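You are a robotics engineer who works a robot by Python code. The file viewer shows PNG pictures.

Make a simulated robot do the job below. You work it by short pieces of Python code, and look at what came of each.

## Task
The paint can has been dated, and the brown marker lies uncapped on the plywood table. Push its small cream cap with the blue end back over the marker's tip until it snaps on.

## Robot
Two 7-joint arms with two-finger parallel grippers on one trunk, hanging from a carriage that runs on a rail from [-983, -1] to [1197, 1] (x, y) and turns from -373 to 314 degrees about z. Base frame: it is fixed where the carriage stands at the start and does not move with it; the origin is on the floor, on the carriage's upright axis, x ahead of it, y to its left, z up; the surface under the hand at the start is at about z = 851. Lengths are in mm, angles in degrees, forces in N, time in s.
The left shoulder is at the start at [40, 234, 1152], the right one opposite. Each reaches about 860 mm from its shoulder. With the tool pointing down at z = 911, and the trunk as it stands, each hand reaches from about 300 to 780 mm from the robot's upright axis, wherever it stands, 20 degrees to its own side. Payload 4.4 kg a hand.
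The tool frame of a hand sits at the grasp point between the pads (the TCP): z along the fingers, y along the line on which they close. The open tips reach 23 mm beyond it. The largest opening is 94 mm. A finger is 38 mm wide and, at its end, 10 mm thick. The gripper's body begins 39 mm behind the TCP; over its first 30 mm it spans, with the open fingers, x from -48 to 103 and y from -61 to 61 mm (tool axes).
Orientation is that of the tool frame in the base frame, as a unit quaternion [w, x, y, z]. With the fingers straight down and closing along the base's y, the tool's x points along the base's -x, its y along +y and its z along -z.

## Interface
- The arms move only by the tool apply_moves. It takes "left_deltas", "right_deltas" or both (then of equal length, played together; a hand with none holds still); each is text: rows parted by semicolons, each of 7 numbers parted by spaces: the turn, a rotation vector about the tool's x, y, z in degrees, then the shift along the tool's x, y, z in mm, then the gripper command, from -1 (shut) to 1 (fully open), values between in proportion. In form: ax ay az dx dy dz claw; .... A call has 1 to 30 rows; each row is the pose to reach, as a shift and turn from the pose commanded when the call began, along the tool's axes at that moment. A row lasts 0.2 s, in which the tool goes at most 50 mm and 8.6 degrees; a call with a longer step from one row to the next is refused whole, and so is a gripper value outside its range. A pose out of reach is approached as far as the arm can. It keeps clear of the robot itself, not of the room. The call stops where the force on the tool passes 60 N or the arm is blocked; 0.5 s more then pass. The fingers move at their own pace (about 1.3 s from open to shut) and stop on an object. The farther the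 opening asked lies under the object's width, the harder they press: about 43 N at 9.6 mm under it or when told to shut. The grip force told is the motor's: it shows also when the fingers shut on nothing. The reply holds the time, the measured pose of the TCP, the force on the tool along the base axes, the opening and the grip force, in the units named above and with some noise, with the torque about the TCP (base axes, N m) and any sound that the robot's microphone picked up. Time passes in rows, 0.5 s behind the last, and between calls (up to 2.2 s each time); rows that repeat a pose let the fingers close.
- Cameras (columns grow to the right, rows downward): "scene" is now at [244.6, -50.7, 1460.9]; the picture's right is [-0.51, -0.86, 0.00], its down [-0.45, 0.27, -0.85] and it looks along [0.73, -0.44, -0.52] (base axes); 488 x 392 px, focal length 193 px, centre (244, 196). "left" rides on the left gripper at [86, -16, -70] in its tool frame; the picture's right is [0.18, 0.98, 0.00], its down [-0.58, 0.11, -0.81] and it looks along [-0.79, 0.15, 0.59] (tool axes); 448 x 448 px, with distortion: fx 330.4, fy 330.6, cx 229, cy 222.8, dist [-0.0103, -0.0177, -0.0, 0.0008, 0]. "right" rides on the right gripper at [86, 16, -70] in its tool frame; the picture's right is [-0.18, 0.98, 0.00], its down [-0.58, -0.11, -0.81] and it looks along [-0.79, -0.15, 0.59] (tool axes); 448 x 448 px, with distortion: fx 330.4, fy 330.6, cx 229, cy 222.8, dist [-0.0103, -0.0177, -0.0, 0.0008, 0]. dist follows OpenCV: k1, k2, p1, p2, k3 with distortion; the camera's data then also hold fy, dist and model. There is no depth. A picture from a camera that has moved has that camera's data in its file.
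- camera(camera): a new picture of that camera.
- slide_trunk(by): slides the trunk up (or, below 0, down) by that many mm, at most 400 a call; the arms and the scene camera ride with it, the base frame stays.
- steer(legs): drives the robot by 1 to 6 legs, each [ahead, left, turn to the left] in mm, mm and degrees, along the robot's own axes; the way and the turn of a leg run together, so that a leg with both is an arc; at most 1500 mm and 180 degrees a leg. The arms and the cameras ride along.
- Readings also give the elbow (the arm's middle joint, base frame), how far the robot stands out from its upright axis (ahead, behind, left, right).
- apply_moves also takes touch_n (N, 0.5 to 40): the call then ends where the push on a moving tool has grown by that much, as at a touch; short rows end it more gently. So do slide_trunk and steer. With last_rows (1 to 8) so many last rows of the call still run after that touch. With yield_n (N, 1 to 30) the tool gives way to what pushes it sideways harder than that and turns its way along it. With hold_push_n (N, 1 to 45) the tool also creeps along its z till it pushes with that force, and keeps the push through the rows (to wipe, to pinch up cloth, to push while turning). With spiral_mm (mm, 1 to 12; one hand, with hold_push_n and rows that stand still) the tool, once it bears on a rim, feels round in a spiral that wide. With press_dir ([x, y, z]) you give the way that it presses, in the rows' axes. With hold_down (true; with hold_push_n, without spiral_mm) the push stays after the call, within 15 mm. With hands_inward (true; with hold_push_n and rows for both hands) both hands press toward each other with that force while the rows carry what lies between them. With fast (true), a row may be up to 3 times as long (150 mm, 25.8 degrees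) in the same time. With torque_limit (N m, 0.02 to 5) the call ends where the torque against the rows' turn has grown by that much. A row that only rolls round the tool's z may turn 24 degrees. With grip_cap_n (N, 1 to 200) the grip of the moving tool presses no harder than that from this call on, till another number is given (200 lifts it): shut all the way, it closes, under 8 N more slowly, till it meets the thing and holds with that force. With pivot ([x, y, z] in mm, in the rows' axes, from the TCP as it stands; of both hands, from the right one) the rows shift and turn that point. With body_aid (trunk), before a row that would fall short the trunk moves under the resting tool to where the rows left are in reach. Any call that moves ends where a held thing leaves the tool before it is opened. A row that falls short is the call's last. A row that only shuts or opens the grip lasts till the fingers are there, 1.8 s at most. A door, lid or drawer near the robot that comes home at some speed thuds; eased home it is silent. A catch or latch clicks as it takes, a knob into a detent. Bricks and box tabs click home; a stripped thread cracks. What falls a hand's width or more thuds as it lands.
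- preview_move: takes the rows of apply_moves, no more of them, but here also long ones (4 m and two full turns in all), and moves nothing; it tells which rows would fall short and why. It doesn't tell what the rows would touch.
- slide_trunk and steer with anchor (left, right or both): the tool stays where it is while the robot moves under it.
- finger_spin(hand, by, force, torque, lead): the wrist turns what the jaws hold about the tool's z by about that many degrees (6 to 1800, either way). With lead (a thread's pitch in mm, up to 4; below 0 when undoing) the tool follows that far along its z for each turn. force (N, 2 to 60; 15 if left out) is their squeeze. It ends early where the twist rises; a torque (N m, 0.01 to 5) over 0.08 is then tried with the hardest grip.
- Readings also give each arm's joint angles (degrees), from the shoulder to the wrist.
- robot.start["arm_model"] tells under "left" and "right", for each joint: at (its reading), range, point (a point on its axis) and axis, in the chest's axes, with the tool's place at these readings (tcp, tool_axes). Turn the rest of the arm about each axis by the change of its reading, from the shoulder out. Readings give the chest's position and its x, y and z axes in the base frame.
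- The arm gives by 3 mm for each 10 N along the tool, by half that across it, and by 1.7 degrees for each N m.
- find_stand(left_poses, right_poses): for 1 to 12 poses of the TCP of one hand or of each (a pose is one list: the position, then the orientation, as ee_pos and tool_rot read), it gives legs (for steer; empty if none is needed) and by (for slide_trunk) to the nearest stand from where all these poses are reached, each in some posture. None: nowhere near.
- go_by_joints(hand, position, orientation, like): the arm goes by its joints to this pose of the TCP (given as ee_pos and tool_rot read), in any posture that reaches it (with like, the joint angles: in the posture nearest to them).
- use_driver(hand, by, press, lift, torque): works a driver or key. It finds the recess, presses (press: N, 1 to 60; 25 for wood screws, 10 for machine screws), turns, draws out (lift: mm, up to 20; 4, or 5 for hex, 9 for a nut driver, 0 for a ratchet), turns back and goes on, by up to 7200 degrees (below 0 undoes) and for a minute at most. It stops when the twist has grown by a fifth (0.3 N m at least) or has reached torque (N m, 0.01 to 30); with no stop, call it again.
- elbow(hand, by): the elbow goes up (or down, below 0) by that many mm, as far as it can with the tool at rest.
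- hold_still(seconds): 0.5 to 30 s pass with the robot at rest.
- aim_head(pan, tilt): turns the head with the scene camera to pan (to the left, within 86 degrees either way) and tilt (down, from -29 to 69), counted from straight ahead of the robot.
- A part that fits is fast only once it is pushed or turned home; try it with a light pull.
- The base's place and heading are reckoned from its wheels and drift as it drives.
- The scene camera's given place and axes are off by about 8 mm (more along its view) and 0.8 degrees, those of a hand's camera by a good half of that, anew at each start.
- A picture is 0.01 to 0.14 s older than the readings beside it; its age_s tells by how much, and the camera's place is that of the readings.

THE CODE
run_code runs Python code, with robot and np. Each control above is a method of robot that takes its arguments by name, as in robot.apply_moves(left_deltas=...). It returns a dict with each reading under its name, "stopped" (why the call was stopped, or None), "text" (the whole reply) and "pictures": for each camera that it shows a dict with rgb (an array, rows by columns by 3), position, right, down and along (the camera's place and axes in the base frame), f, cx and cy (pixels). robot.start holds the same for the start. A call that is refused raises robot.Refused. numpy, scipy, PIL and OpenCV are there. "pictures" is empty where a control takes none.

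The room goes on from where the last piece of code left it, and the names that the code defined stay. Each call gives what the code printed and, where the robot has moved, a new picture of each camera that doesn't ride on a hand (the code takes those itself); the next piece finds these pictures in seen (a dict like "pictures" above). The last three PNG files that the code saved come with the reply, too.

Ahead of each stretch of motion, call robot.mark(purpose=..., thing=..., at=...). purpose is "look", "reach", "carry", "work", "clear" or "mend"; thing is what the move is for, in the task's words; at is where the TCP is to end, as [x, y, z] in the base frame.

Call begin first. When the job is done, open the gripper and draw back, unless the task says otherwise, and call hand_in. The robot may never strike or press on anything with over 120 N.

Request:
begin()

```text
The code runs in /workdir/runs/start0.
time_s: 0.0
left_ee_pos: [531.8, -19.1, 1194.1]
left_tool_rot: [0.0, -0.001, 1.0, 0.0]
left_force: [-0.1, 0.0, -0.3]
left_wrist_torque: [0.02, 0.04, 0.0]
left_width: 93.8
left_grasp_force: 0.0
left_joint angles: [97.9, 6.8, -66.9, 76.5, 92.5, -115.2, 72.0]
left_elbow: [408.9, 250.7, 1217.0]
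right_ee_pos: [363.4, -373.6, 1136.0]
right_tool_rot: [0.0, 0.0, 1.0, 0.0]
right_force: [0.1, 0.4, 0.1]
right_wrist_torque: [0.01, 0.0, 0.01]
right_width: 94.0
right_grasp_force: 0.1
right_joint angles: [81.2, 74.7, -52.0, 125.1, -74.0, 115.2, -126.8]
right_elbow: [163.3, -585.9, 1148.9]
trunk travel left (down, up): [-369.0, 401.0]
robot x, y, heading: [3.0, 0.5, 0.1]
stands out: [580.0, 94.0, 328.0, 666.0]
chest position: [0.0, 0.3, 1153.0]
chest axes: [[1.0, 0.0, 0.0], [0.0, 1.0, 0.0], [0.0, 0.0, 1.0]]
head pan, tilt: [-30.9, 31.6]
at 0 s; pictures: scene
```

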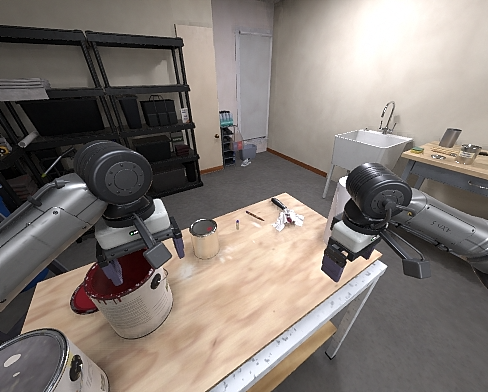

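```python
from PIL import Image
import cv2
print(robot.start.keys())
def save(p,name,scale=2,crop=None):
    im=p['rgb']
    if crop is not None:
        x0,y0,x1,y1=crop
        im=im[y0:y1,x0:x1]
    Image.fromarray(im.astype(np.uint8)).resize((int(im.shape[1]*scale),int(im.shape[0]*scale)),Image.LANCZOS).save(name)
s=robot.camera(camera='scene')['pictures']['scene']
l=robot.camera(camera='left')['pictures']['left']
r=robot.camera(camera='right')['pictures']['right']
for p in (s,l,r): print({k:v for k,v in p.items() if k!='rgb'})
save(s,'s.png',6,(180,170,330,280))
save(l,'l.png');save(r,'r.png')
print(robot.start['arm_model'])
```

```text
dict_keys(['stopped', 'text', 'time_s', 'left_ee_pos', 'left_tool_rot', 'left_force', 'left_wrist_torque', 'left_width', 'left_grasp_force', 'left_joint angles', 'left_elbow', 'right_ee_pos', 'right_tool_rot', 'right_force', 'right_wrist_torque', 'right_width', 'right_grasp_force', 'right_joint angles', 'right_elbow', 'trunk travel left (down, up)', 'robot x, y, heading', 'stands out', 'chest position', 'chest axes', 'head pan, tilt', 'pictures', 'arm_model'])
{'position': array([ 244.6,  -50.7, 1460.9]), 'right': array([-0.5141, -0.8577,  0.    ]), 'down': array([-0.4495,  0.2694, -0.8517]), 'along': array([ 0.7305, -0.4378, -0.5241]), 'f': 193.0, 'cx': 244.0, 'cy': 196.0, 'age_s': 0.087}
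{'position': array([ 445.6,  -36.8, 1263.2]), 'right': array([-0.1861,  0.9826, -0.0019]), 'down': array([0.5826, 0.1119, 0.8051]), 'along': array([ 0.7912,  0.1487, -0.5932]), 'f': 330.4, 'cx': 229.0, 'cy': 222.8, 'fy': 330.6, 'dist': array([-0.0103, -0.0177, -0.    ,  0.0008,  0.    ]), 'model': 'radial', 'age_s': 0.09}
{'position': array([ 276.2, -357.9, 1207.4]), 'right': array([ 1.839e-01,  9.829e-01, -4.000e-04]), 'down': array([ 0.5821, -0.1086,  0.8058]), 'along': array([ 0.792 , -0.1484, -0.5922]), 'f': 330.4, 'cx': 229.0, 'cy': 222.8, 'fy': 330.6, 'dist': array([-0.0103, -0.0177, -0.    ,  0.0008,  0.    ]), 'model': 'radial', 'age_s': 0.085}
{'left': {'at': [97.93, 6.79, -66.86, 76.53, 92.5, -115.17, 71.99], 'range': [[-66.0, 170.0], [-23.0, 147.0], [-147.0, 147.0], [2.0, 144.0], [-164.0, 164.0], [-115.0, 115.0], [-172.0, 172.0]], 'point': [[40.0, 161.4, 0.0], [40.0, 234.4, 0.0], [150.5, 247.6, 15.4], [410.0, 250.1, 64.0], [468.8, 170.7, 109.5], [531.0, -19.7, 203.6], [531.0, -19.7, 148.6]], 'axis': [[0.0, -1.0, 0.0], [-0.138, 0.0, 0.9904], [-0.9835, -0.1183, -0.1371], [0.173, -0.3902, -0.9043], [-0.2811, 0.8604, -0.425], [-0.9506, -0.3104, 0.0004], [0.0005, -0.0002, 1.0]], 'slides': [False, False, False, False, False, False, False], 'tcp': [530.9, -19.7, 41.6], 'tool_axes': [[-1.0, -0.0013, 0.0005], [-0.0013, 1.0, 0.0002], [-0.0005, 0.0002, -1.0]]}, 'right': {'at': [81.15, 74.7, -52.02, 125.1, -74.03, 115.16, -126.82], 'range': [[-66.0, 170.0], [-23.0, 147.0], [-147.0, 147.0], [2.0, 144.0], [-164.0, 164.0], [-115.0, 115.0], [-172.0, 172.0]], 'point': [[40.0, -161.4, 0.0], [40.0, -234.3, 0.0], [69.3, -342.7, -4.5], [164.1, -589.1, 0.2], [242.4, -534.5, 52.2], [362.4, -374.1, 146.3], [362.4, -374.1, 91.3]], 'axis': [[0.0, -1.0, 0.0], [-0.1538, 0.0, -0.9881], [0.2607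, -0.9646, -0.0406], [-0.4653, -0.1624, 0.8702], [0.5422, 0.7248, 0.4251], [-0.8007, 0.5991, -0.0002], [0.0001, -0.0001, -1.0]], 'slides': [False, False, False, False, False, False, False], 'tcp': [362.5, -374.1, -15.7], 'tool_axes': [[-1.0, -0.0002, -0.0001], [-0.0002, 1.0, -0.0001], [0.0001, -0.0001, -1.0]]}}
at 0 s; pictures: s.png, l.png, r.png
```

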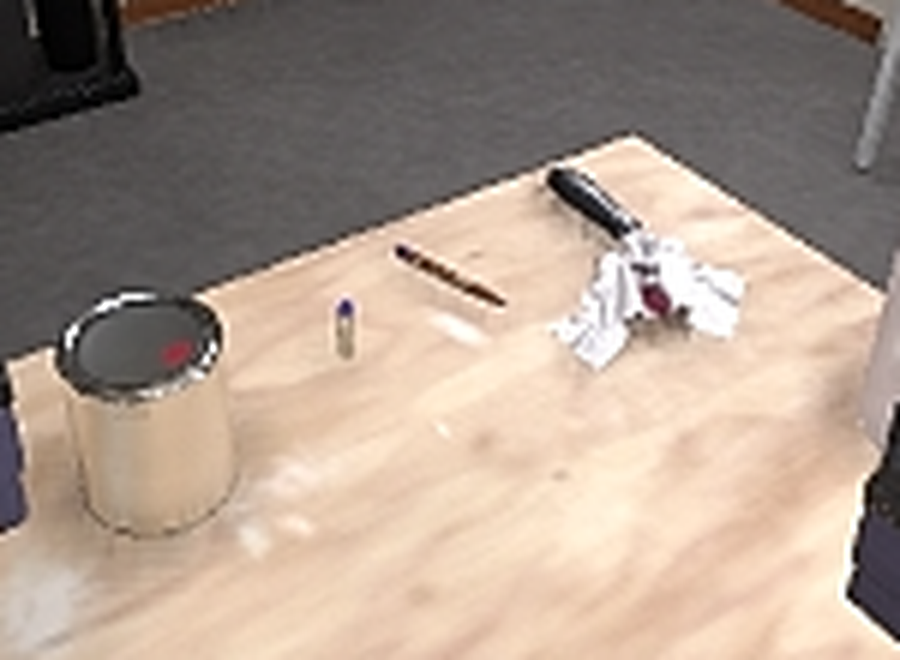

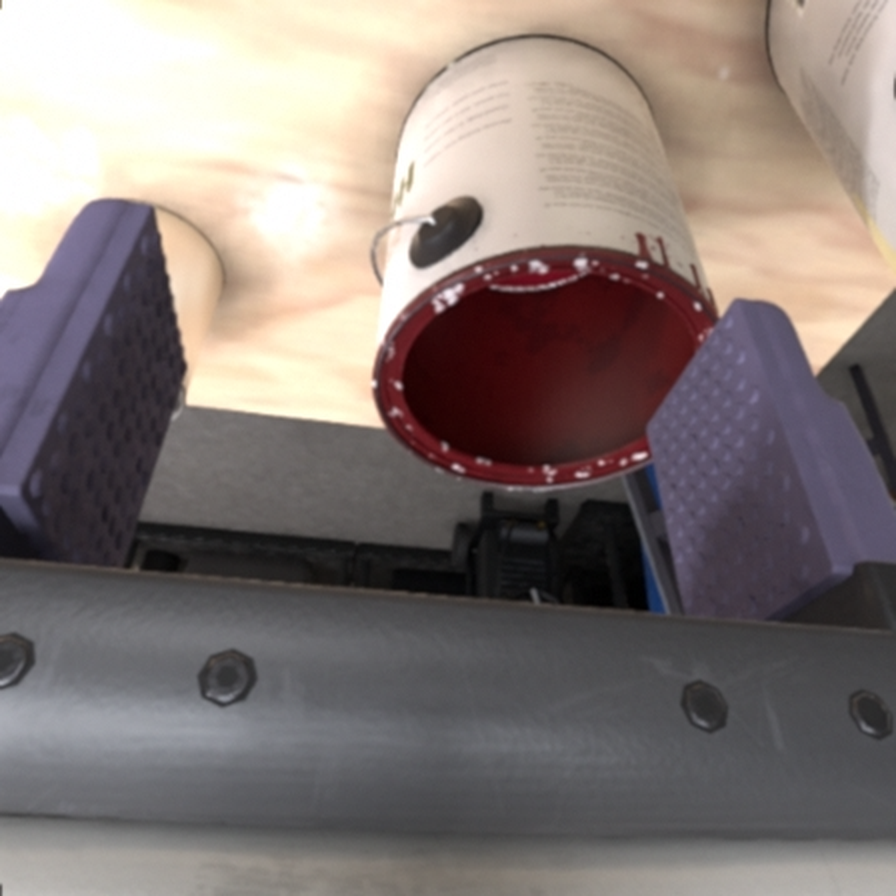

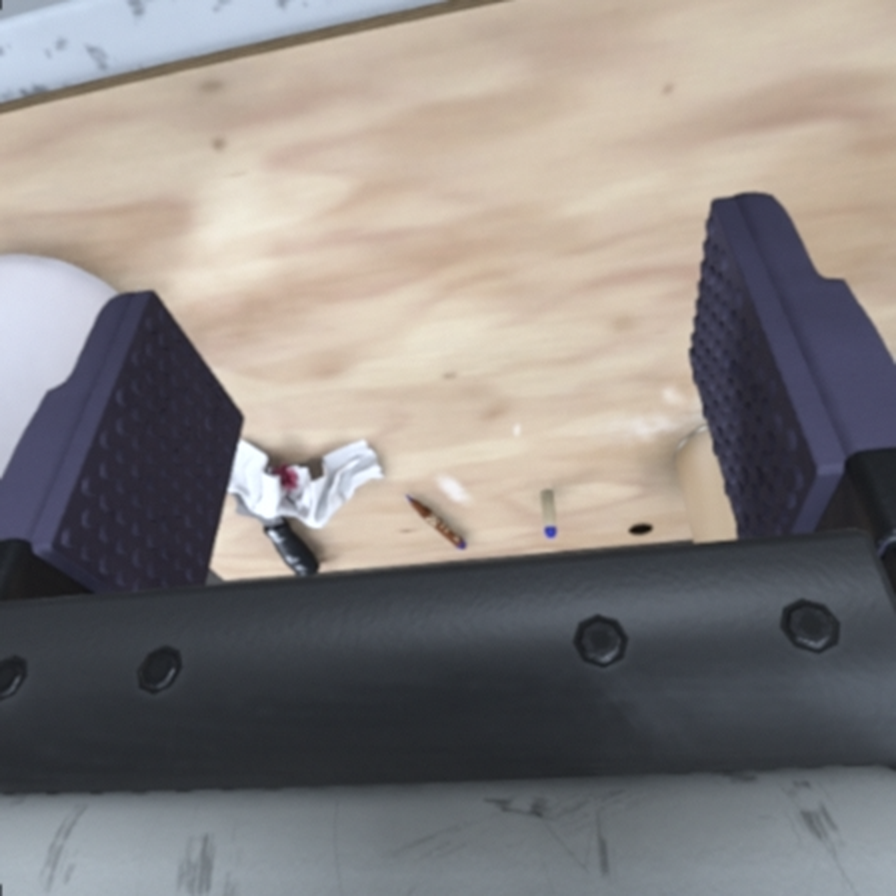

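```python
def ray(p,u,v):
    if 'dist' in p:
        K=np.array([[p['f'],0,p['cx']],[0,p['fy'],p['cy']],[0,0,1]])
        x,y=cv2.undistortPoints(np.array([[[u,v]]],float),K,np.array(p['dist'],float))[0,0]
    else:
        x=(u-p['cx'])/p['f'];y=(v-p['cy'])/p['f']
    d=p['along']+x*p['right']+y*p['down']
    return np.array(p['position'],float),d/np.linalg.norm(d)
def onz(p,u,v,z):
    o,d=ray(p,u,v);return o+d*(z-o[2])/d[2]
def tri(*rays):
    A=np.zeros((3,3));b=np.zeros(3)
    for o,d in rays:
        M=np.eye(3)-np.outer(d,d);A+=M;b+=M@o
    x=np.linalg.solve(A,b)
    return x,[round(float(np.linalg.norm(np.cross(x-o,d))),1) for o,d in rays]
def proj(p,X):
    d=np.array(X,float)-p['position']
    c=np.array([d@p['right'],d@p['down'],d@p['along']])
    if 'dist' in p:
        K=np.array([[p['f'],0,p['cx']],[0,p['fy'],p['cy']],[0,0,1]])
        return cv2.projectPoints(c.reshape(1,3),np.zeros(3),np.zeros(3),K,np.array(p['dist'],float))[0][0,0]
    return np.array([p['cx']+p['f']*c[0]/c[2],p['cy']+p['f']*c[1]/c[2]])
np.set_printoptions(precision=2,suppress=True)
def avg(cam,n=6):
    ps=[robot.camera(camera=cam)['pictures'][cam] for i in range(n)]
    p=dict(ps[-1]); p['rgb']=np.mean([q['rgb'] for q in ps],axis=0)
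    for k in ('position','right','down','along'): p[k]=np.mean([q[k] for q in ps],axis=0)
    return p
s0=avg('scene');r0=avg('right')
save(s0,'s.png',12,(225,195,305,245))
save(r0,'r.png',8,(180,220,300,290))
save(s0,'s_all.png',2.5)
```

```text
at 0 s; pictures: s.png, r.png, s_all.png
```

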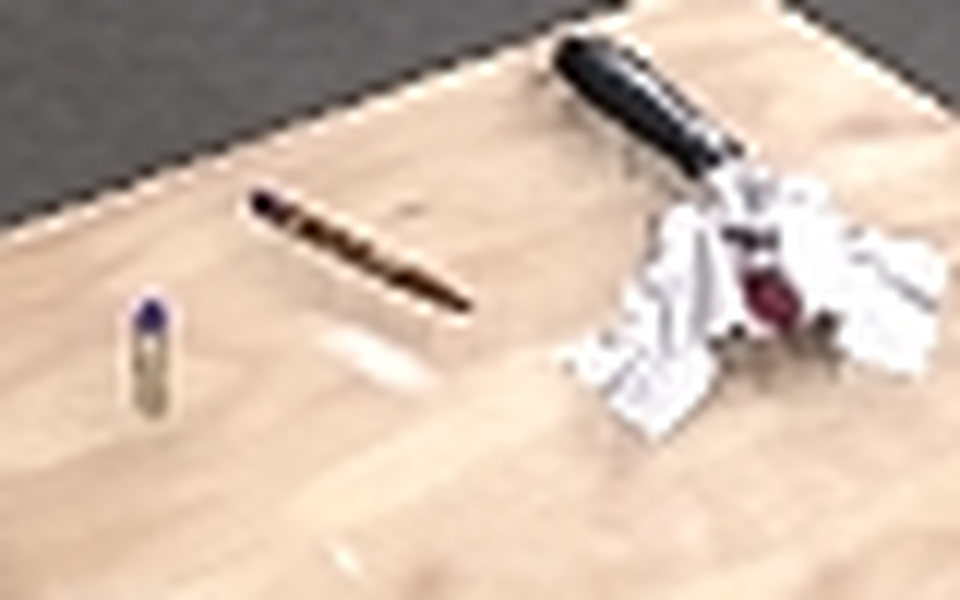

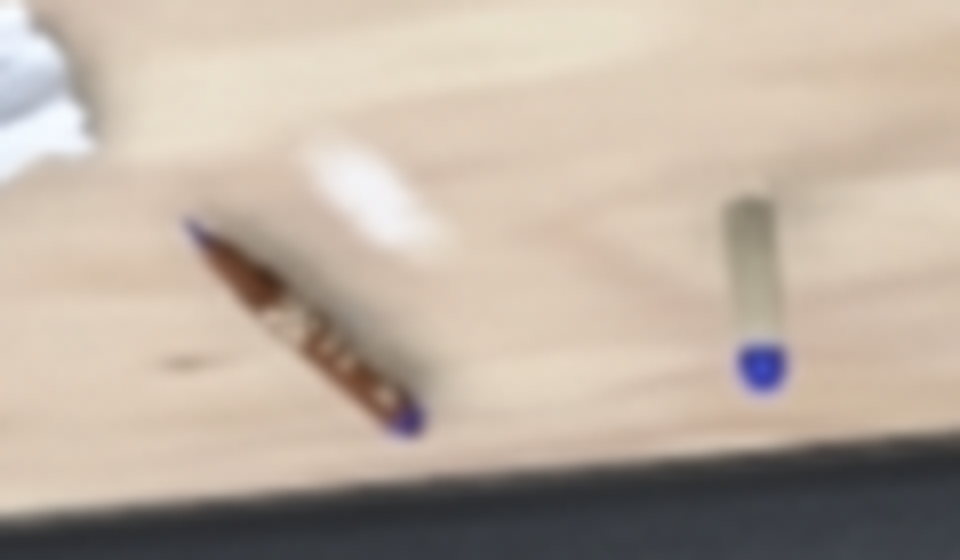

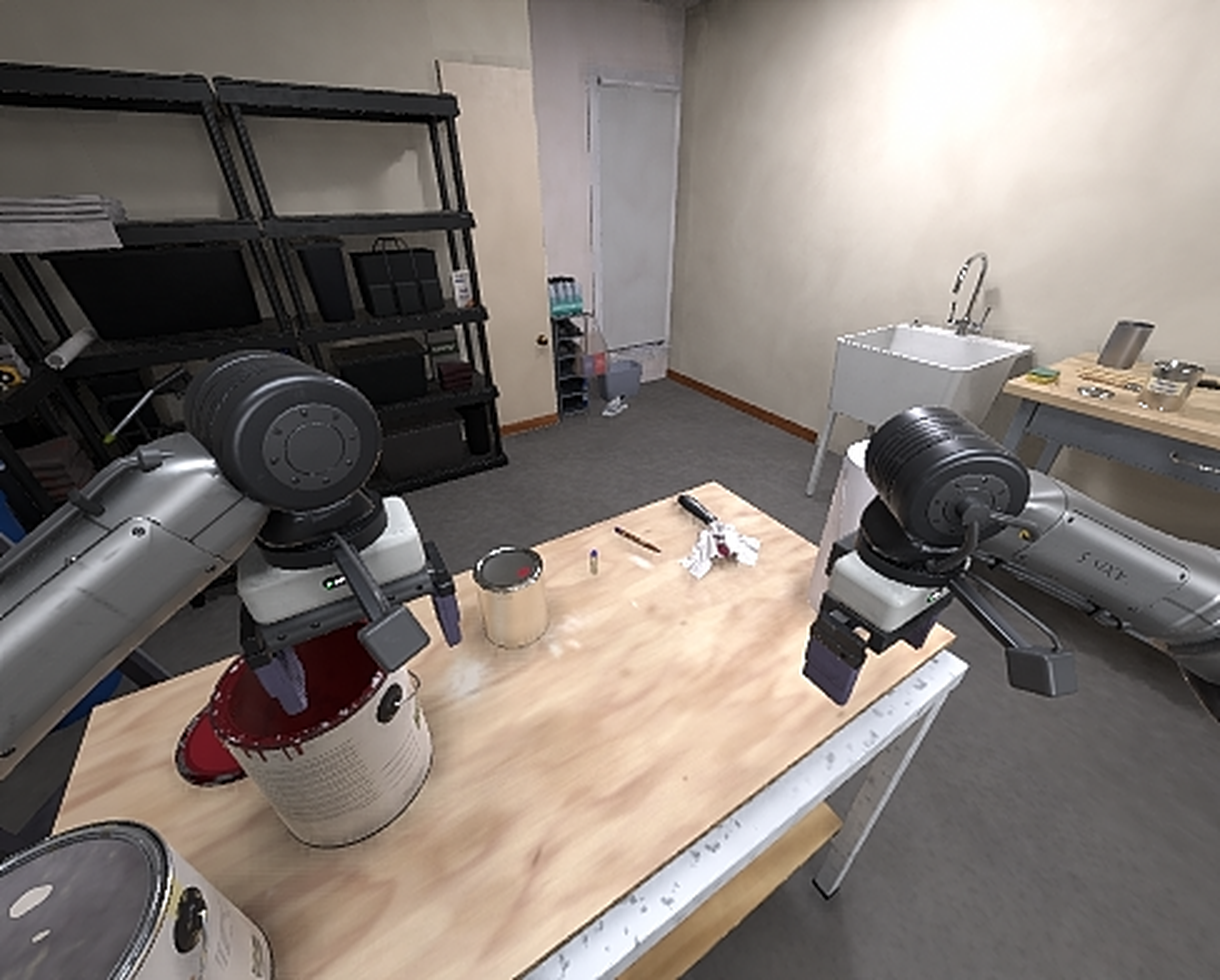

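```python
def S(u,v): return (225+u/12-.5,195+v/12-.5)
def Rr(u,v): return (180+u/8-.5,220+v/8-.5)
for n,a,b in [('capbase',S(150,405),Rr(750,210)),('captop',S(151,308),Rr(763,375)),('tip',S(474,309),Rr(187,221)),('butt',S(257,200),Rr(412,425))]:
    print(n,tri(ray(s0,*a),ray(r0,*b)),onz(s0,*a,853),onz(r0,*b,853))
for n,u,v in [('corner far R',715,482),('corner near R',955,637),('small can base',517,625),('bigcan base',360,780),('roll base',812,605),('rag1',682,560),('rag2',700,580),('rag3',758,550),('brush end',682,498),('far edge',545,545),('far L',92,705),('near edge',520,975)]:
    print(n,onz(s0,u/2.5,v/2.5,851))
print(onz(r0,10,127,851),onz(r0,58,145,851))
print(onz(s0,510/2.5,567/2.5,971), onz(s0,850/2.5,450/2.5,1130))
```

```text
capbase (array([ 855.84, -377.13,  850.18]), [5.5, 5.5]) [ 859.45 -380.62  853.  ] [ 842.54 -373.97  853.  ]
captop (array([ 855.38, -377.99,  898.24]), [5.9, 5.9]) [ 912.15 -410.51  853.  ] [ 928.28 -377.04  853.  ]
tip (array([ 840.77, -522.12,  847.29]), [6.8, 6.8]) [ 842.51 -525.4   853.  ] [ 821.77 -513.62  853.  ]
butt (array([ 947.21, -481.59,  853.71]), [5.3, 5.3]) [ 954.37 -487.98  853.  ] [ 939.37 -477.48  853.  ]
corner far R [ 993.34 -802.84  851.  ]
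corner near R [ 420.48 -804.92  851.  ]
small can base [ 807.64 -208.38  851.  ]
bigcan base [672.42  48.51 851.  ]
roll base [ 586.95 -665.28  851.  ]
rag1 [ 798.85 -546.69  851.  ]
rag2 [ 736.44 -539.66  851.  ]
rag3 [ 745.01 -696.78  851.  ]
brush end [ 977.01 -686.78  851.  ]
far edge [ 979.52 -336.95  851.  ]
far L [974.99 356.33 851.  ]
near edge [410.12 -53.8  851.  ]
[ 490.47 -691.92  851.  ] [ 530.42 -646.91  851.  ]
[ 812.66 -211.8   971.  ] [ 618.22 -697.74 1130.  ]
at 0 s; pictures: none, as the robot has not moved
```

```python
from scipy.spatial.transform import Rotation as Rot, Slerp
from scipy.optimize import least_squares
def q2R(q): return Rot.from_quat([q[1],q[2],q[3],q[0]]).as_matrix()
def R2q(R):
    q=Rot.from_matrix(R).as_quat(); return [float(q[3]),float(q[0]),float(q[1]),float(q[2])]
def unit(v): v=np.array(v,float); return v/np.linalg.norm(v)
def hd(a): return np.array([np.cos(np.radians(a)),np.sin(np.radians(a)),0])
def frame(z,x):
    z=unit(z);x=np.array(x,float);x=unit(x-z*(x@z));return np.column_stack([x,np.cross(z,x),z])
def down(a): return frame([0,0,-1],hd(a))
def pose(p,R): return [float(v) for v in p]+R2q(R)
AM=robot.start['arm_model']
def fk(h,q):
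    m=AM[h];R=np.eye(3);t=np.zeros(3);pts=[]
    for i in range(7):
        p=np.array(m['point'][i]);a=unit(m['axis'][i])
        pts.append(R@p+t)
        Ri=Rot.from_rotvec(a*np.radians(q[i]-m['at'][i])).as_matrix()
        t=t+R@(p-Ri@p);R=R@Ri
    return R@np.array(m['tcp'])+t,R@np.array(m['tool_axes']).T,np.array(pts)
print(fk('left',robot.start['left_joint angles'])[:2])
print('can2 top',onz(s0,60/2.5,905/2.5,1045),'can1 top',onz(s0,300/2.5,685/2.5,1045))
cap=np.array([853,-378,900.]);mk=np.array([905,-497,872.])
for ya in (-30,-60,-120,150):
  for yb in (19,199):
    try:
        o=robot.find_stand(left_poses=[pose(cap,down(ya)),pose(cap+[0,0,120],down(ya))],right_poses=[pose(mk,down(yb)),pose(mk+[0,0,120],down(yb))])
        print(ya,yb,o['text'] if isinstance(o,dict) and 'text' in o else o)
    except Exception as e: print(e)
```

```text
(array([531.09, -19.46,  41.13]), array([[-1., -0., -0.],
       [-0.,  1.,  0.],
       [ 0.,  0., -1.]]))
can2 top [ 552.36  204.67 1045.  ] can1 top [ 665.69   55.7  1045.  ]
-30 19 legs: [[674.3, 0.5, 0.0], [0.0, 0.0, -30.0]]
by: 100.0
-30 199 legs: [[674.3, 0.5, 0.0], [0.0, 0.0, -30.0]]
by: 100.0
-60 19 legs: [[674.3, 0.5, 0.0], [0.0, 0.0, -30.0]]
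by: 100.0
-60 199 legs: [[674.3, 0.5, 0.0], [0.0, 0.0, -30.0]]
by: 100.0
-120 19 legs: [[674.3, 0.5, 0.0], [0.0, 0.0, -30.0]]
by: 100.0
-120 199 legs: [[674.3, 0.5, 0.0], [0.0, 0.0, -30.0]]
by: 100.0
150 19 legs: [[674.3, 0.5, 0.0], [0.0, 0.0, -30.0]]
by: 100.0
150 199 legs: [[674.3, 0.5, 0.0], [0.0, 0.0, -30.0]]
by: 100.0
at 0 s; pictures: scene
```

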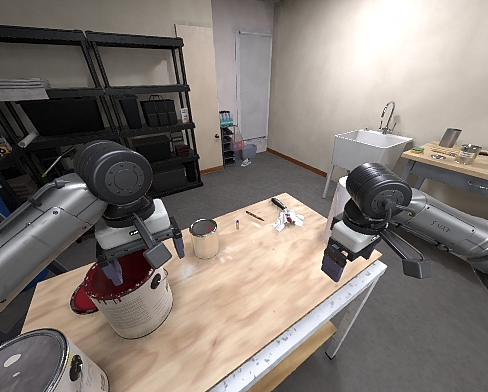

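```python
for P in ([1100,-230,400],[1200,-230,700],[1200,-230,870],[1050,-230,870],[950,-230,870]):
    o=robot.find_stand(right_poses=[pose(P,down(0))]); print(P,o['text'].replace('\n',' '))
def ik(h,p,R,st,q0,w=0.002):
    # st=(x,heading,chestz)
    C=Rot.from_euler('z',st[1],degrees=True).as_matrix();c=np.array([st[0],0,st[2]])
    pl=C.T@(np.array(p)-c);Rl=C.T@R
    rg=np.array(AM[h]['range']);q0=np.clip(q0,rg[:,0]+.01,rg[:,1]-.01)
    def f(q):
        a,B,_=fk(h,q)
        return np.r_[(a-pl),np.degrees(Rot.from_matrix(B@Rl.T).as_rotvec())*3,w*(q-q0)]
    s=least_squares(f,q0,bounds=(rg[:,0],rg[:,1]),max_nfev=60)
    pts=fk(h,s.x)[2]@C.T+c
    return s.x,np.linalg.norm(s.fun[:6]),pts
qL=np.array(robot.start['left_joint angles']);qR=np.array(robot.start['right_joint angles'])
for st in [(500,-30,1253),(560,-40,1280),(677,-30,1253),(677,-55,1280),(720,-70,1280)]:
    print(st)
    for n,h,p,R,q0 in [('Lcap','left',cap,down(-150),qL),('Rmk','right',mk,down(19),qR+[0,0,0,0,0,0,90]),('Lmk','left',mk,down(199),qL),('Rcap','right',cap,down(100),qR)]:
        q,e,pts=ik(h,p,R,st,q0);print('  ',n,q.round(),round(e,1),pts[3].round())
```

```text
[1100, -230, 400] legs: [[974.3, 0.7, 0.0]] by: -100.0
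[1200, -230, 700] legs: [[750.3, 0.5, 0.0]] by: 100.0
[1200, -230, 870] legs: [[674.3, 0.5, 0.0]] by: 100.0
[1050, -230, 870] legs: [[524.3, 0.4, 0.0]] by: 100.0
[950, -230, 870] legs: [[299.3, 0.2, 0.0], [0.0, 0.0, 15.0]] by: 0.0
(500, -30, 1253)
   Lcap [ 63.  -8. -84.  65.  62. -88. 132.] 0.0 [ 894.  -55. 1091.]
   Rmk [  59.   32.  -73.   73. -115.   82.  -10.] 0.0 [ 584. -518. 1091.]
   Lmk [ 68. -23. -90.  29.  71. -66. 104.] 49.3 [ 831. -122. 1127.]
   Rcap [  56.   35.  -75.  100. -118.   90.  -69.] 0.0 [ 561. -524. 1079.]
(560, -40, 1280)
   Lcap [ 56.   0. -80.  78.  55. -91. 144.] 0.0 [ 963.  -70. 1075.]
   Rmk [  58.   26.  -76.   73. -117.   81.  -13.] 0.0 [ 585. -502. 1100.]
   Lmk [ 65. -23. -90.  22.  72. -70. 107.] 11.8 [ 860. -175. 1142.]
   Rcap [  56.   30.  -81.  100. -120.   87.  -71.] 0.0 [ 556. -511. 1094.]
(677, -30, 1253)
   Lcap [ 56. -18. -88.  75.  55. -93. 152.] 0.0 [1004.  -88. 1060.]
   Rmk [  46.   57.  -70.  107. -117.   80.   -1.] 0.0 [ 594. -568. 1104.]
   Lmk [ 61. -23. -90.  53.  60. -72. 127.] 51.8 [ 992. -114. 1090.]
   Rcap [  44.   57.  -74.  130. -123.   87.  -60.] 0.0 [ 587. -564. 1096.]
(677, -55, 1280)
   Lcap [  44.    5.  -71.   93.   44. -102.  160.] 0.0 [1046. -118. 1017.]
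   Rmk [  56.   23.  -78.   82. -120.   83.  -17.] 0.0 [ 583. -482. 1088.]
   Lmk [ 60.  -5. -83.  56.  60. -81. 136.] 0.0 [1024. -199. 1098.]
   Rcap [  58.   29.  -88.  109. -121.   86.  -74.] 0.0 [ 549. -494. 1099.]
(720, -70, 1280)
   Lcap [  39.   13.  -66.  103.   42. -105.  172.] 0.0 [1092. -164.  998.]
   Rmk [  59.   10.  -83.   74. -120.   83.  -26.] 0.0 [ 589. -434. 1091.]
   Lmk [ 51.   9. -69.  75.  50. -90. 147.] 0.0 [1086. -225. 1052.]
   Rcap [  66.   18.  -98.  104. -117.   81.  -80.] 0.0 [ 543. -459. 1125.]
at 0 s; pictures: scene
```

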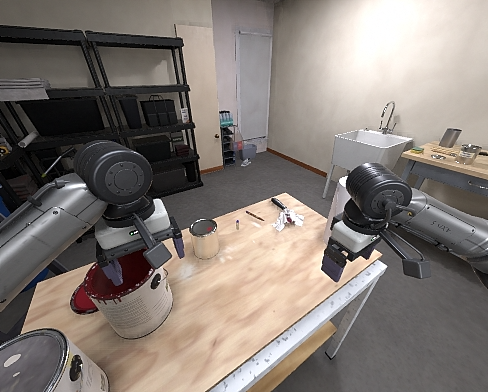

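```python
def show(o):
    print(o['text'])
robot.mark(purpose='reach',thing='cream cap with the blue end',at=[954,-304,1334])
o=robot.slide_trunk(by=140); print(o['stopped'],o['chest position'])
o=robot.steer(legs=[[517,0,0],[0,0,-33]]); print(o['stopped'])
robot.mark(purpose='look',thing='brown marker and its cap',at=[float(v) for v in o['left_ee_pos']])
o=robot.aim_head(pan=-20,tilt=62); show(o)
```

```text
None [-1.1, 0.6, 1293.0]
None
time_s: 8.5
left_ee_pos: [948.0, -304.6, 1333.6]
left_tool_rot: [0.0, 0.284, 0.959, 0.0]
left_force: [1.0, 0.2, -0.3]
left_wrist_torque: [-0.01, -0.01, 0.05]
left_width: 93.8
left_grasp_force: 0.0
left_joint angles: [97.5, 6.8, -66.6, 76.8, 92.1, -115.3, 72.1]
left_elbow: [992.2, -12.7, 1353.5]
right_ee_pos: [613.6, -510.6, 1276.4]
right_tool_rot: [0.0, 0.285, 0.959, 0.0]
right_force: [0.4, -0.8, 0.1]
right_wrist_torque: [-0.01, 0.01, -0.02]
right_width: 94.0
right_grasp_force: 0.0
right_joint angles: [79.8, 74.6, -50.8, 125.3, -74.4, 115.3, -126.8]
right_elbow: [332.3, -583.6, 1294.0]
trunk travel left (down, up): [-511.0, 259.0]
robot x, y, heading: [509.8, 2.6, -33.1]
stands out: [579.0, 94.0, 328.0, 667.0]
chest position: [512.4, -0.0, 1293.2]
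chest axes: [[0.8384, -0.5451, 0.0], [0.5451, 0.8384, 0.0], [0.0, 0.0, 1.0]]
head pan, tilt: [-20.0, 62.0]
at 8 s; pictures: scene
```

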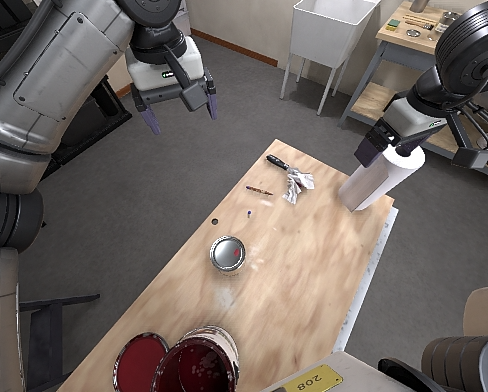

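```python
s1=avg('scene');print({k:v for k,v in s1.items() if k!='rgb'})
save(s1,'s.png',12,(230,170,310,230))
save(s1,'s_all.png',2.5)
for n,X in [('capbase',[853,-378,851]),('captop',[853,-378,900]),('tip',[835,-520,856]),('butt',[947,-482,856])]:
    print(n,(proj(s1,X)-[230,170]+.5)*12)
```

```text
{'position': array([ 689.3, -142.2, 1557.3]), 'right': array([-0.8, -0.6,  0. ]), 'down': array([-0.53,  0.71, -0.47]), 'along': array([ 0.28, -0.37, -0.88]), 'f': 193.0, 'cx': 244.0, 'cy': 196.0, 'age_s': 0.079}
capbase [207.2  555.94]
captop [209.21 495.91]
tip [493.35 274.35]
butt [169.03 183.06]
at 8 s; pictures: s.png, s_all.png
```

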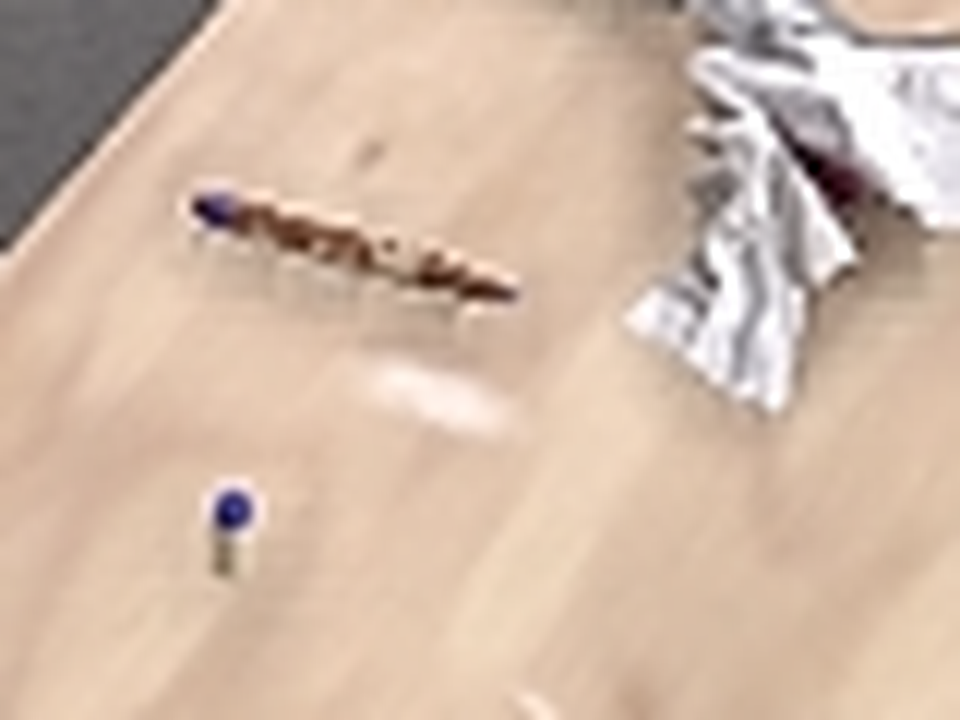

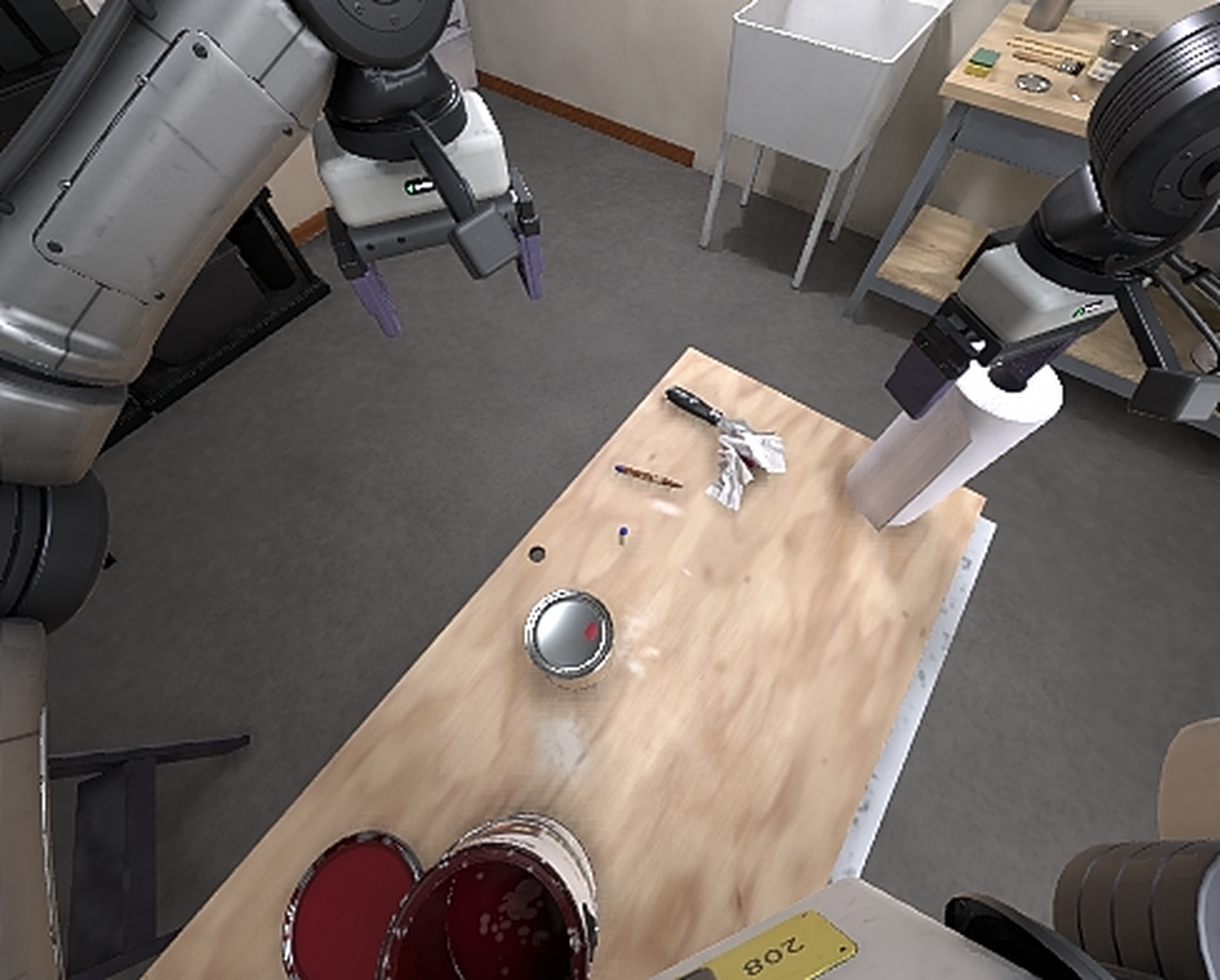

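```python
def S1(u,v): return (230+u/12-.5,170+v/12-.5)
print(onz(s1,*S1(225,565),851),onz(s1,*S1(232,510),900),onz(s1,*S1(520,294),856),onz(s1,*S1(190,205),856))
def state(n=6):
    os_=[robot.camera(camera='scene') for i in range(n)]
    out={}
    for h in ('left','right'):
        p=np.mean([o[h+'_ee_pos'] for o in os_],axis=0)
        R=Rot.from_matrix([q2R(o[h+'_tool_rot']) for o in os_]).mean().as_matrix()
        out[h]=(p,R)
    return out
CMD=state(); CLAW={'left':1.0,'right':1.0}
def claw(w): return w/47.0-1
def ease(t): return 0.5-0.5*np.cos(np.pi*t)
def bez(P,s):
    P=[np.array(p,float) for p in P]
    while len(P)>1: P=[(1-s)*a+s*b for a,b in zip(P[:-1],P[1:])]
    return P[0]
def path(h,p,R,n,c=None,via=(),rs=(0,1),start=None):
    p0,R0=CMD[h] if start is None else start
    c0=CLAW[h];c=c0 if c is None else c
    rv=Rot.from_matrix(R0.T@R).as_rotvec();out=[]
    for i in range(1,n+1):
        t=i/n;s=ease(t);sr=ease(np.clip((t-rs[0])/(rs[1]-rs[0]),0,1))
        out.append((bez([p0,*via,p],s),R0@Rot.from_rotvec(rv*sr).as_matrix(),c0+(c-c0)*min(1,t*1.5)))
    return out
def rows(h,L):
    p0,R0=CMD[h]
    return '; '.join(' '.join('%.3f'%v for v in [*np.degrees(Rot.from_matrix(R0.T@R).as_rotvec()),*(R0.T@(p-p0)),c]) for p,R,c in L)
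def run(left=None,right=None,preview=False,**kw):
    a={}
    if left: a['left_deltas']=rows('left',left)
    if right: a['right_deltas']=rows('right',right)
    if preview:
        o=robot.preview_move(**a);print(o['text']);return o
    o=robot.apply_moves(**a,**kw)
    for h,L in (('left',left),('right',right)):
        if L: CMD[h]=(L[-1][0],L[-1][1]);CLAW[h]=L[-1][2]
    print(o['text'])
    for h in ('left','right'):
        print(h,'err',np.array(o[h+'_ee_pos'])-CMD[h][0],np.degrees(Rot.from_matrix(q2R(o[h+'_tool_rot'])@CMD[h][1].T).as_rotvec()))
    return o
print(CMD)
Lp=path('left',[843,-375,975],down(190),14,c=claw(46),via=[[843,-375,1130]])
run(left=Lp,preview=True)
st=(512,-33,1293)
for az in (-80,-60):
  for el in (20,35):
    u=hd(az)*np.cos(np.radians(el))+np.array([0,0,-np.sin(np.radians(el))])
    yR=hd(az-90); RR=np.column_stack([u,yR,np.cross(u,yR)]); RL=frame(u,hd(az-90))
    pL=np.array([830,-350,1080.]);pR=pL+u*130
    for h,p,R,q0 in (('left',pL,RL,np.array([63,-8,-84,65,62,-88,100.])),('right',pR,RR,np.array([59,32,-73,73,-115,82,60.]))):
        q,e,pts=ik(h,p,R,st,q0);print(az,el,h,p,q.round(),round(e,1),pts[3].round(),pts[5].round())
```

```text
[ 846.49 -378.98  851.  ] [ 844.61 -378.46  900.  ] [ 823.43 -519.06  856.  ] [ 935.7  -479.27  856.  ]
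Traceback (most recent call last):
  File "code8", line 12, in <module>
    CMD=state(); CLAW={'left':1.0,'right':1.0}
  File "code8", line 8, in state
    p=np.mean([o[h+'_ee_pos'] for o in os_],axis=0)
               ~^^^^^^^^^^^^^
KeyError: 'left_ee_pos'
at 8 s; pictures: none, as the robot has not moved
```

```python
CMD={h:(np.array(o[h+'_ee_pos'],float),q2R(o[h+'_tool_rot'])) for h in ('left','right')}; CLAW={'left':1.0,'right':1.0}
def claw(w): return w/47.0-1
def ease(t): return 0.5-0.5*np.cos(np.pi*t)
def bez(P,s):
    P=[np.array(p,float) for p in P]
    while len(P)>1: P=[(1-s)*a+s*b for a,b in zip(P[:-1],P[1:])]
    return P[0]
def path(h,p,R,n,c=None,via=(),rs=(0,1),start=None):
    p0,R0=CMD[h] if start is None else start
    c0=CLAW[h];c=c0 if c is None else c
    rv=Rot.from_matrix(R0.T@R).as_rotvec();out=[]
    for i in range(1,n+1):
        t=i/n;s=ease(t);sr=ease(np.clip((t-rs[0])/(rs[1]-rs[0]),0,1))
        out.append((bez([p0,*via,p],s),R0@Rot.from_rotvec(rv*sr).as_matrix(),c0+(c-c0)*min(1,t*1.5)))
    return out
def rows(h,L):
    p0,R0=CMD[h]
    return '; '.join(' '.join('%.3f'%v for v in [*np.degrees(Rot.from_matrix(R0.T@R).as_rotvec()),*(R0.T@(p-p0)),c]) for p,R,c in L)
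def run(left=None,right=None,preview=False,**kw):
    a={}
    if left: a['left_deltas']=rows('left',left)
    if right: a['right_deltas']=rows('right',right)
    if preview:
        o=robot.preview_move(**a);print(o['text']);return o
    o=robot.apply_moves(**a,**kw)
    for h,L in (('left',left),('right',right)):
        if L: CMD[h]=(L[-1][0],L[-1][1]);CLAW[h]=L[-1][2]
    print(o['text'])
    for h in ('left','right'):
        print(h,'err',np.array(o[h+'_ee_pos'])-CMD[h][0],np.degrees(Rot.from_matrix(q2R(o[h+'_tool_rot'])@CMD[h][1].T).as_rotvec()))
    return o
print(CMD)
Lp=path('left',[841,-377,975],down(190),14,c=claw(46),via=[[841,-377,1130]])
run(left=Lp,preview=True)
st=(512,-33,1293)
for az in (-80,-60):
  for el in (20,35):
    u=hd(az)*np.cos(np.radians(el))+np.array([0,0,-np.sin(np.radians(el))])
    yR=hd(az-90); RR=np.column_stack([u,yR,np.cross(u,yR)]); RL=frame(u,hd(az-90))
    pL=np.array([830,-350,1080.]);pR=pL+u*130
    for h,p,R,q0 in (('left',pL,RL,np.array([63,-8,-84,65,62,-88,100.])),('right',pR,RR,np.array([59,32,-73,73,-115,82,60.]))):
        q,e,pts=ik(h,p,R,st,q0);print(az,el,h,p,q.round(),round(e,1),pts[3].round(),pts[5].round())
```

```text
{'left': (array([ 948. , -304.6, 1333.6]), array([[-0.84,  0.54,  0.  ],
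       [ 0.54,  0.84,  0.  ],
       [ 0.  ,  0.  , -1.  ]])), 'right': (array([ 613.6, -510.6, 1276.4]), array([[-0.84,  0.55,  0.  ],
       [ 0.55,  0.84,  0.  ],
       [ 0.  ,  0.  , -1.  ]]))}
every row is in reach
-80 20 left [ 830. -350. 1080.] [ 40.  13. -66. 116.   6. -56. 129.] 0.0 [ 914.   85. 1019.] [ 804. -200. 1135.]
-80 20 right [ 851.21 -470.3  1035.54] [ 63.  39. -64.  88. -91.  96.  92.] 0.0 [ 536. -551. 1163.] [ 861. -525. 1188.]
-80 35 left [ 830. -350. 1080.] [ 47.  11. -66. 115.  20. -71. 127.] 0.0 [ 931.   56. 1047.] [ 807. -219. 1173.]
-80 35 right [ 848.49 -454.87 1005.44] [ 58.  37. -62.  80. -81.  95.  86.] 0.0 [ 538. -539. 1139.] [ 865. -546. 1138.]
-60 20 left [ 830. -350. 1080.] [ 42.   8. -72. 115. -13. -76. 147.] 0.0 [ 902.   51. 1022.] [ 754. -218. 1135.]
-60 20 right [ 891.08 -455.79 1035.54] [ 66.  30. -67.  77. -93. 102.  72.] 0.0 [ 593. -526. 1168.] [ 919. -504. 1188.]
-60 35 left [ 830. -350. 1080.] [ 48.   6. -71. 114.   5. -86. 145.] 0.0 [ 916.   26. 1048.] [ 764. -235. 1173.]
-60 35 right [ 883.24 -442.22 1005.44] [ 63.  27. -66.  68. -84. 106.  68.] 0.0 [ 603. -511. 1147.] [ 930. -523. 1138.]
at 8 s; pictures: scene
```

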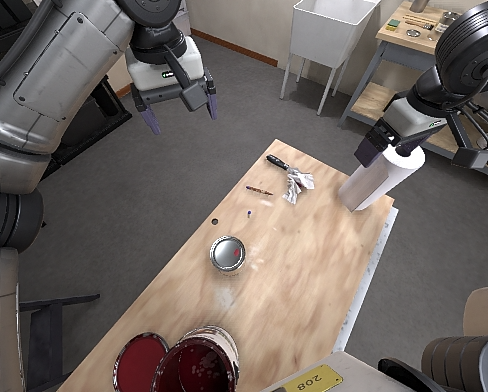

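```python
robot.mark(purpose='reach',thing='cream cap with the blue end',at=[845,-378,902])
o=run(left=Lp)
l1=avg('left');l1['tcp']=(np.array(o['left_ee_pos']),q2R(o['left_tool_rot']))
save(l1,'l.png',2.5)
```

```text
time_s: 11.6
left_ee_pos: [840.8, -378.1, 975.4]
left_tool_rot: [0.0, -0.086, 0.996, 0.001]
left_force: [-0.6, -0.4, -0.2]
left_wrist_torque: [0.01, -0.02, -0.02]
left_width: 47.2
left_grasp_force: 0.1
left_joint angles: [78.2, -5.3, -100.9, 73.8, 81.3, -77.6, 123.9]
left_elbow: [941.0, -74.2, 1213.2]
right_ee_pos: [613.5, -510.7, 1276.5]
right_tool_rot: [0.0, 0.285, 0.959, 0.0]
right_force: [-0.5, -0.7, 0.3]
right_wrist_torque: [0.0, 0.01, -0.01]
right_width: 94.0
right_grasp_force: 0.1
right_joint angles: [79.8, 74.6, -50.8, 125.2, -74.4, 115.3, -126.8]
right_elbow: [332.3, -583.6, 1294.0]
left joints allow a turn about the tool's z of: [290.0, -50.0]
trunk travel left (down, up): [-511.0, 259.0]
robot x, y, heading: [509.8, 2.6, -33.1]
stands out: [533.0, 94.0, 297.0, 667.0]
chest position: [512.4, -0.0, 1293.2]
chest axes: [[0.8384, -0.5451, 0.0], [0.5451, 0.8384, 0.0], [0.0, 0.0, 1.0]]
head pan, tilt: [-20.0, 62.0]
left err [-0.2 -1.1  0.4] [ 0.11  0.01 -0.13]
right err [-0.1 -0.1  0.1] [0. 0. 0.]
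at 12 s; pictures: scene, l.png
```

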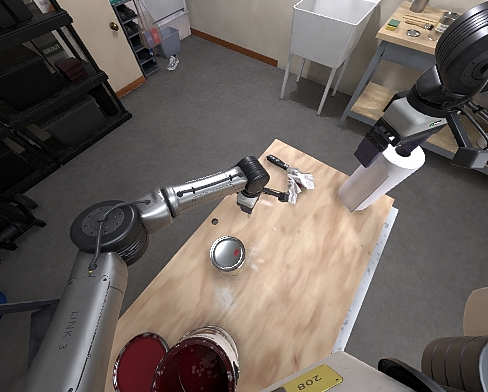

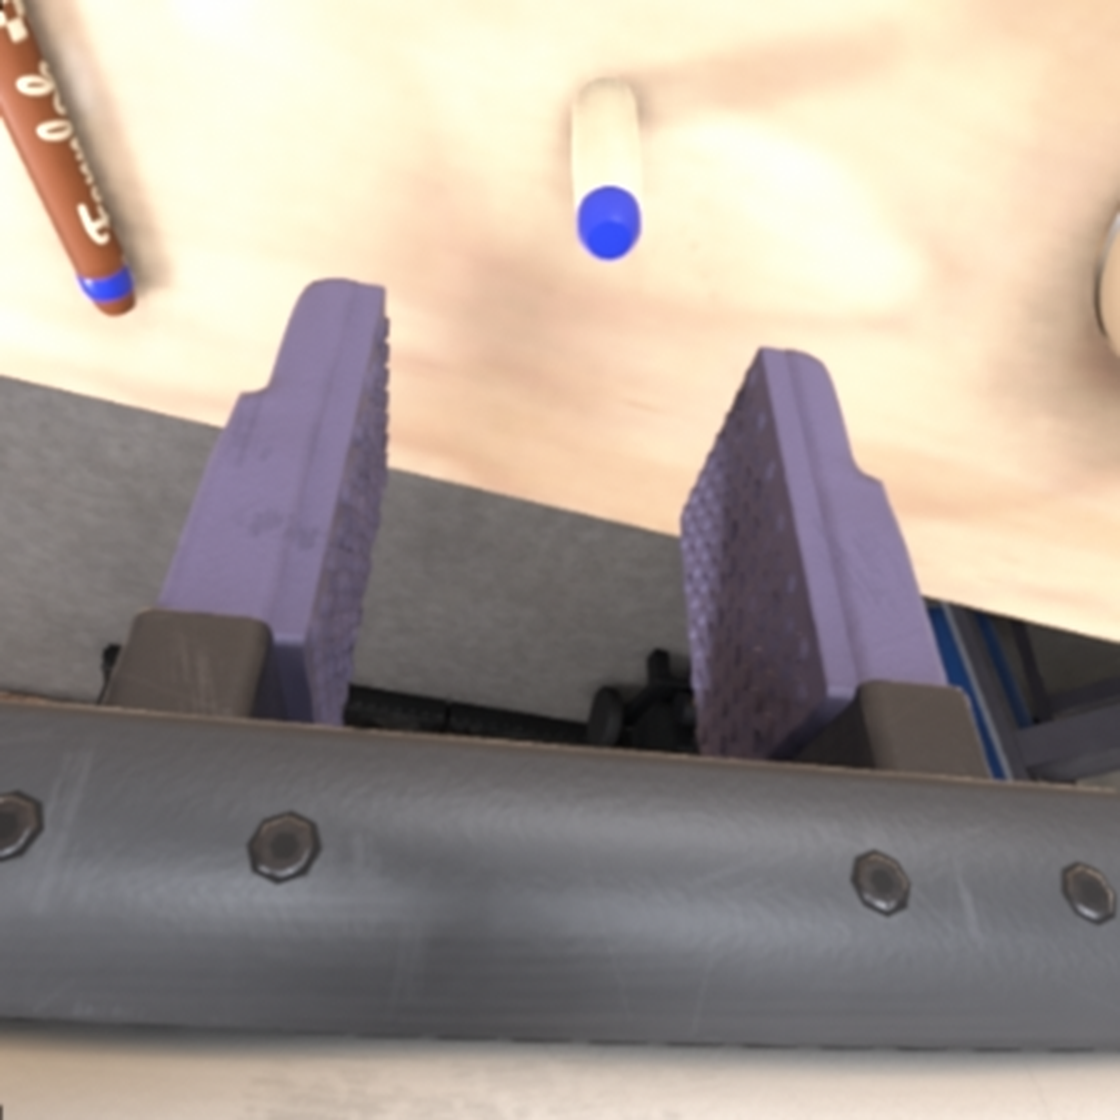

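```python
save(l1,'a.png',10,(205,20,285,115))
save(l1,'b.png',5,(100,100,350,310))
def intool(p,tcp):
    t,R=tcp;q=dict(p);q['position']=R.T@(p['position']-t)
    for k in ('right','down','along'): q[k]=R.T@p[k]
    return q
lt=intool(l1,l1['tcp']);np.set_printoptions(precision=3,suppress=True)
print({k:lt[k] for k in ('position','right','down','along')})
for X in ([19,-23.5,23],[19,23.5,23],[-19,23.5,23],[-19,-23.5,23],[19,-47,23],[19,47,23],[-19,47,23],[-19,-47,23]): print(X,proj(lt,X))
save(l,'c.png',3.5,(30,80,420,320))
print(onz(l1,606/2.5-.5,103/2.5-.5,851), onz(l1,609/2.5-.5,240/2.5-.5,903))
```

```text
{'position': array([ 84.169, -14.648, -70.944]), 'right': array([ 0.183,  0.983, -0.   ]), 'down': array([-0.582,  0.108, -0.806]), 'along': array([-0.792,  0.148,  0.592])}
[19, -23.5, 23] [164.691 102.238]
[19, 23.5, 23] [303.602 124.409]
[-19, 23.5, 23] [271.855 196.142]
[-19, -23.5, 23] [161.908 182.454]
[19, -47, 23] [88.779 90.458]
[19, 47, 23] [366.688 134.699]
[-19, 47, 23] [322.914 202.526]
[-19, -47, 23] [102.891 175.148]
[ 842.112 -368.337  851.   ] [ 843.908 -368.403  903.   ]
at 12 s; pictures: a.png, b.png, c.png
```

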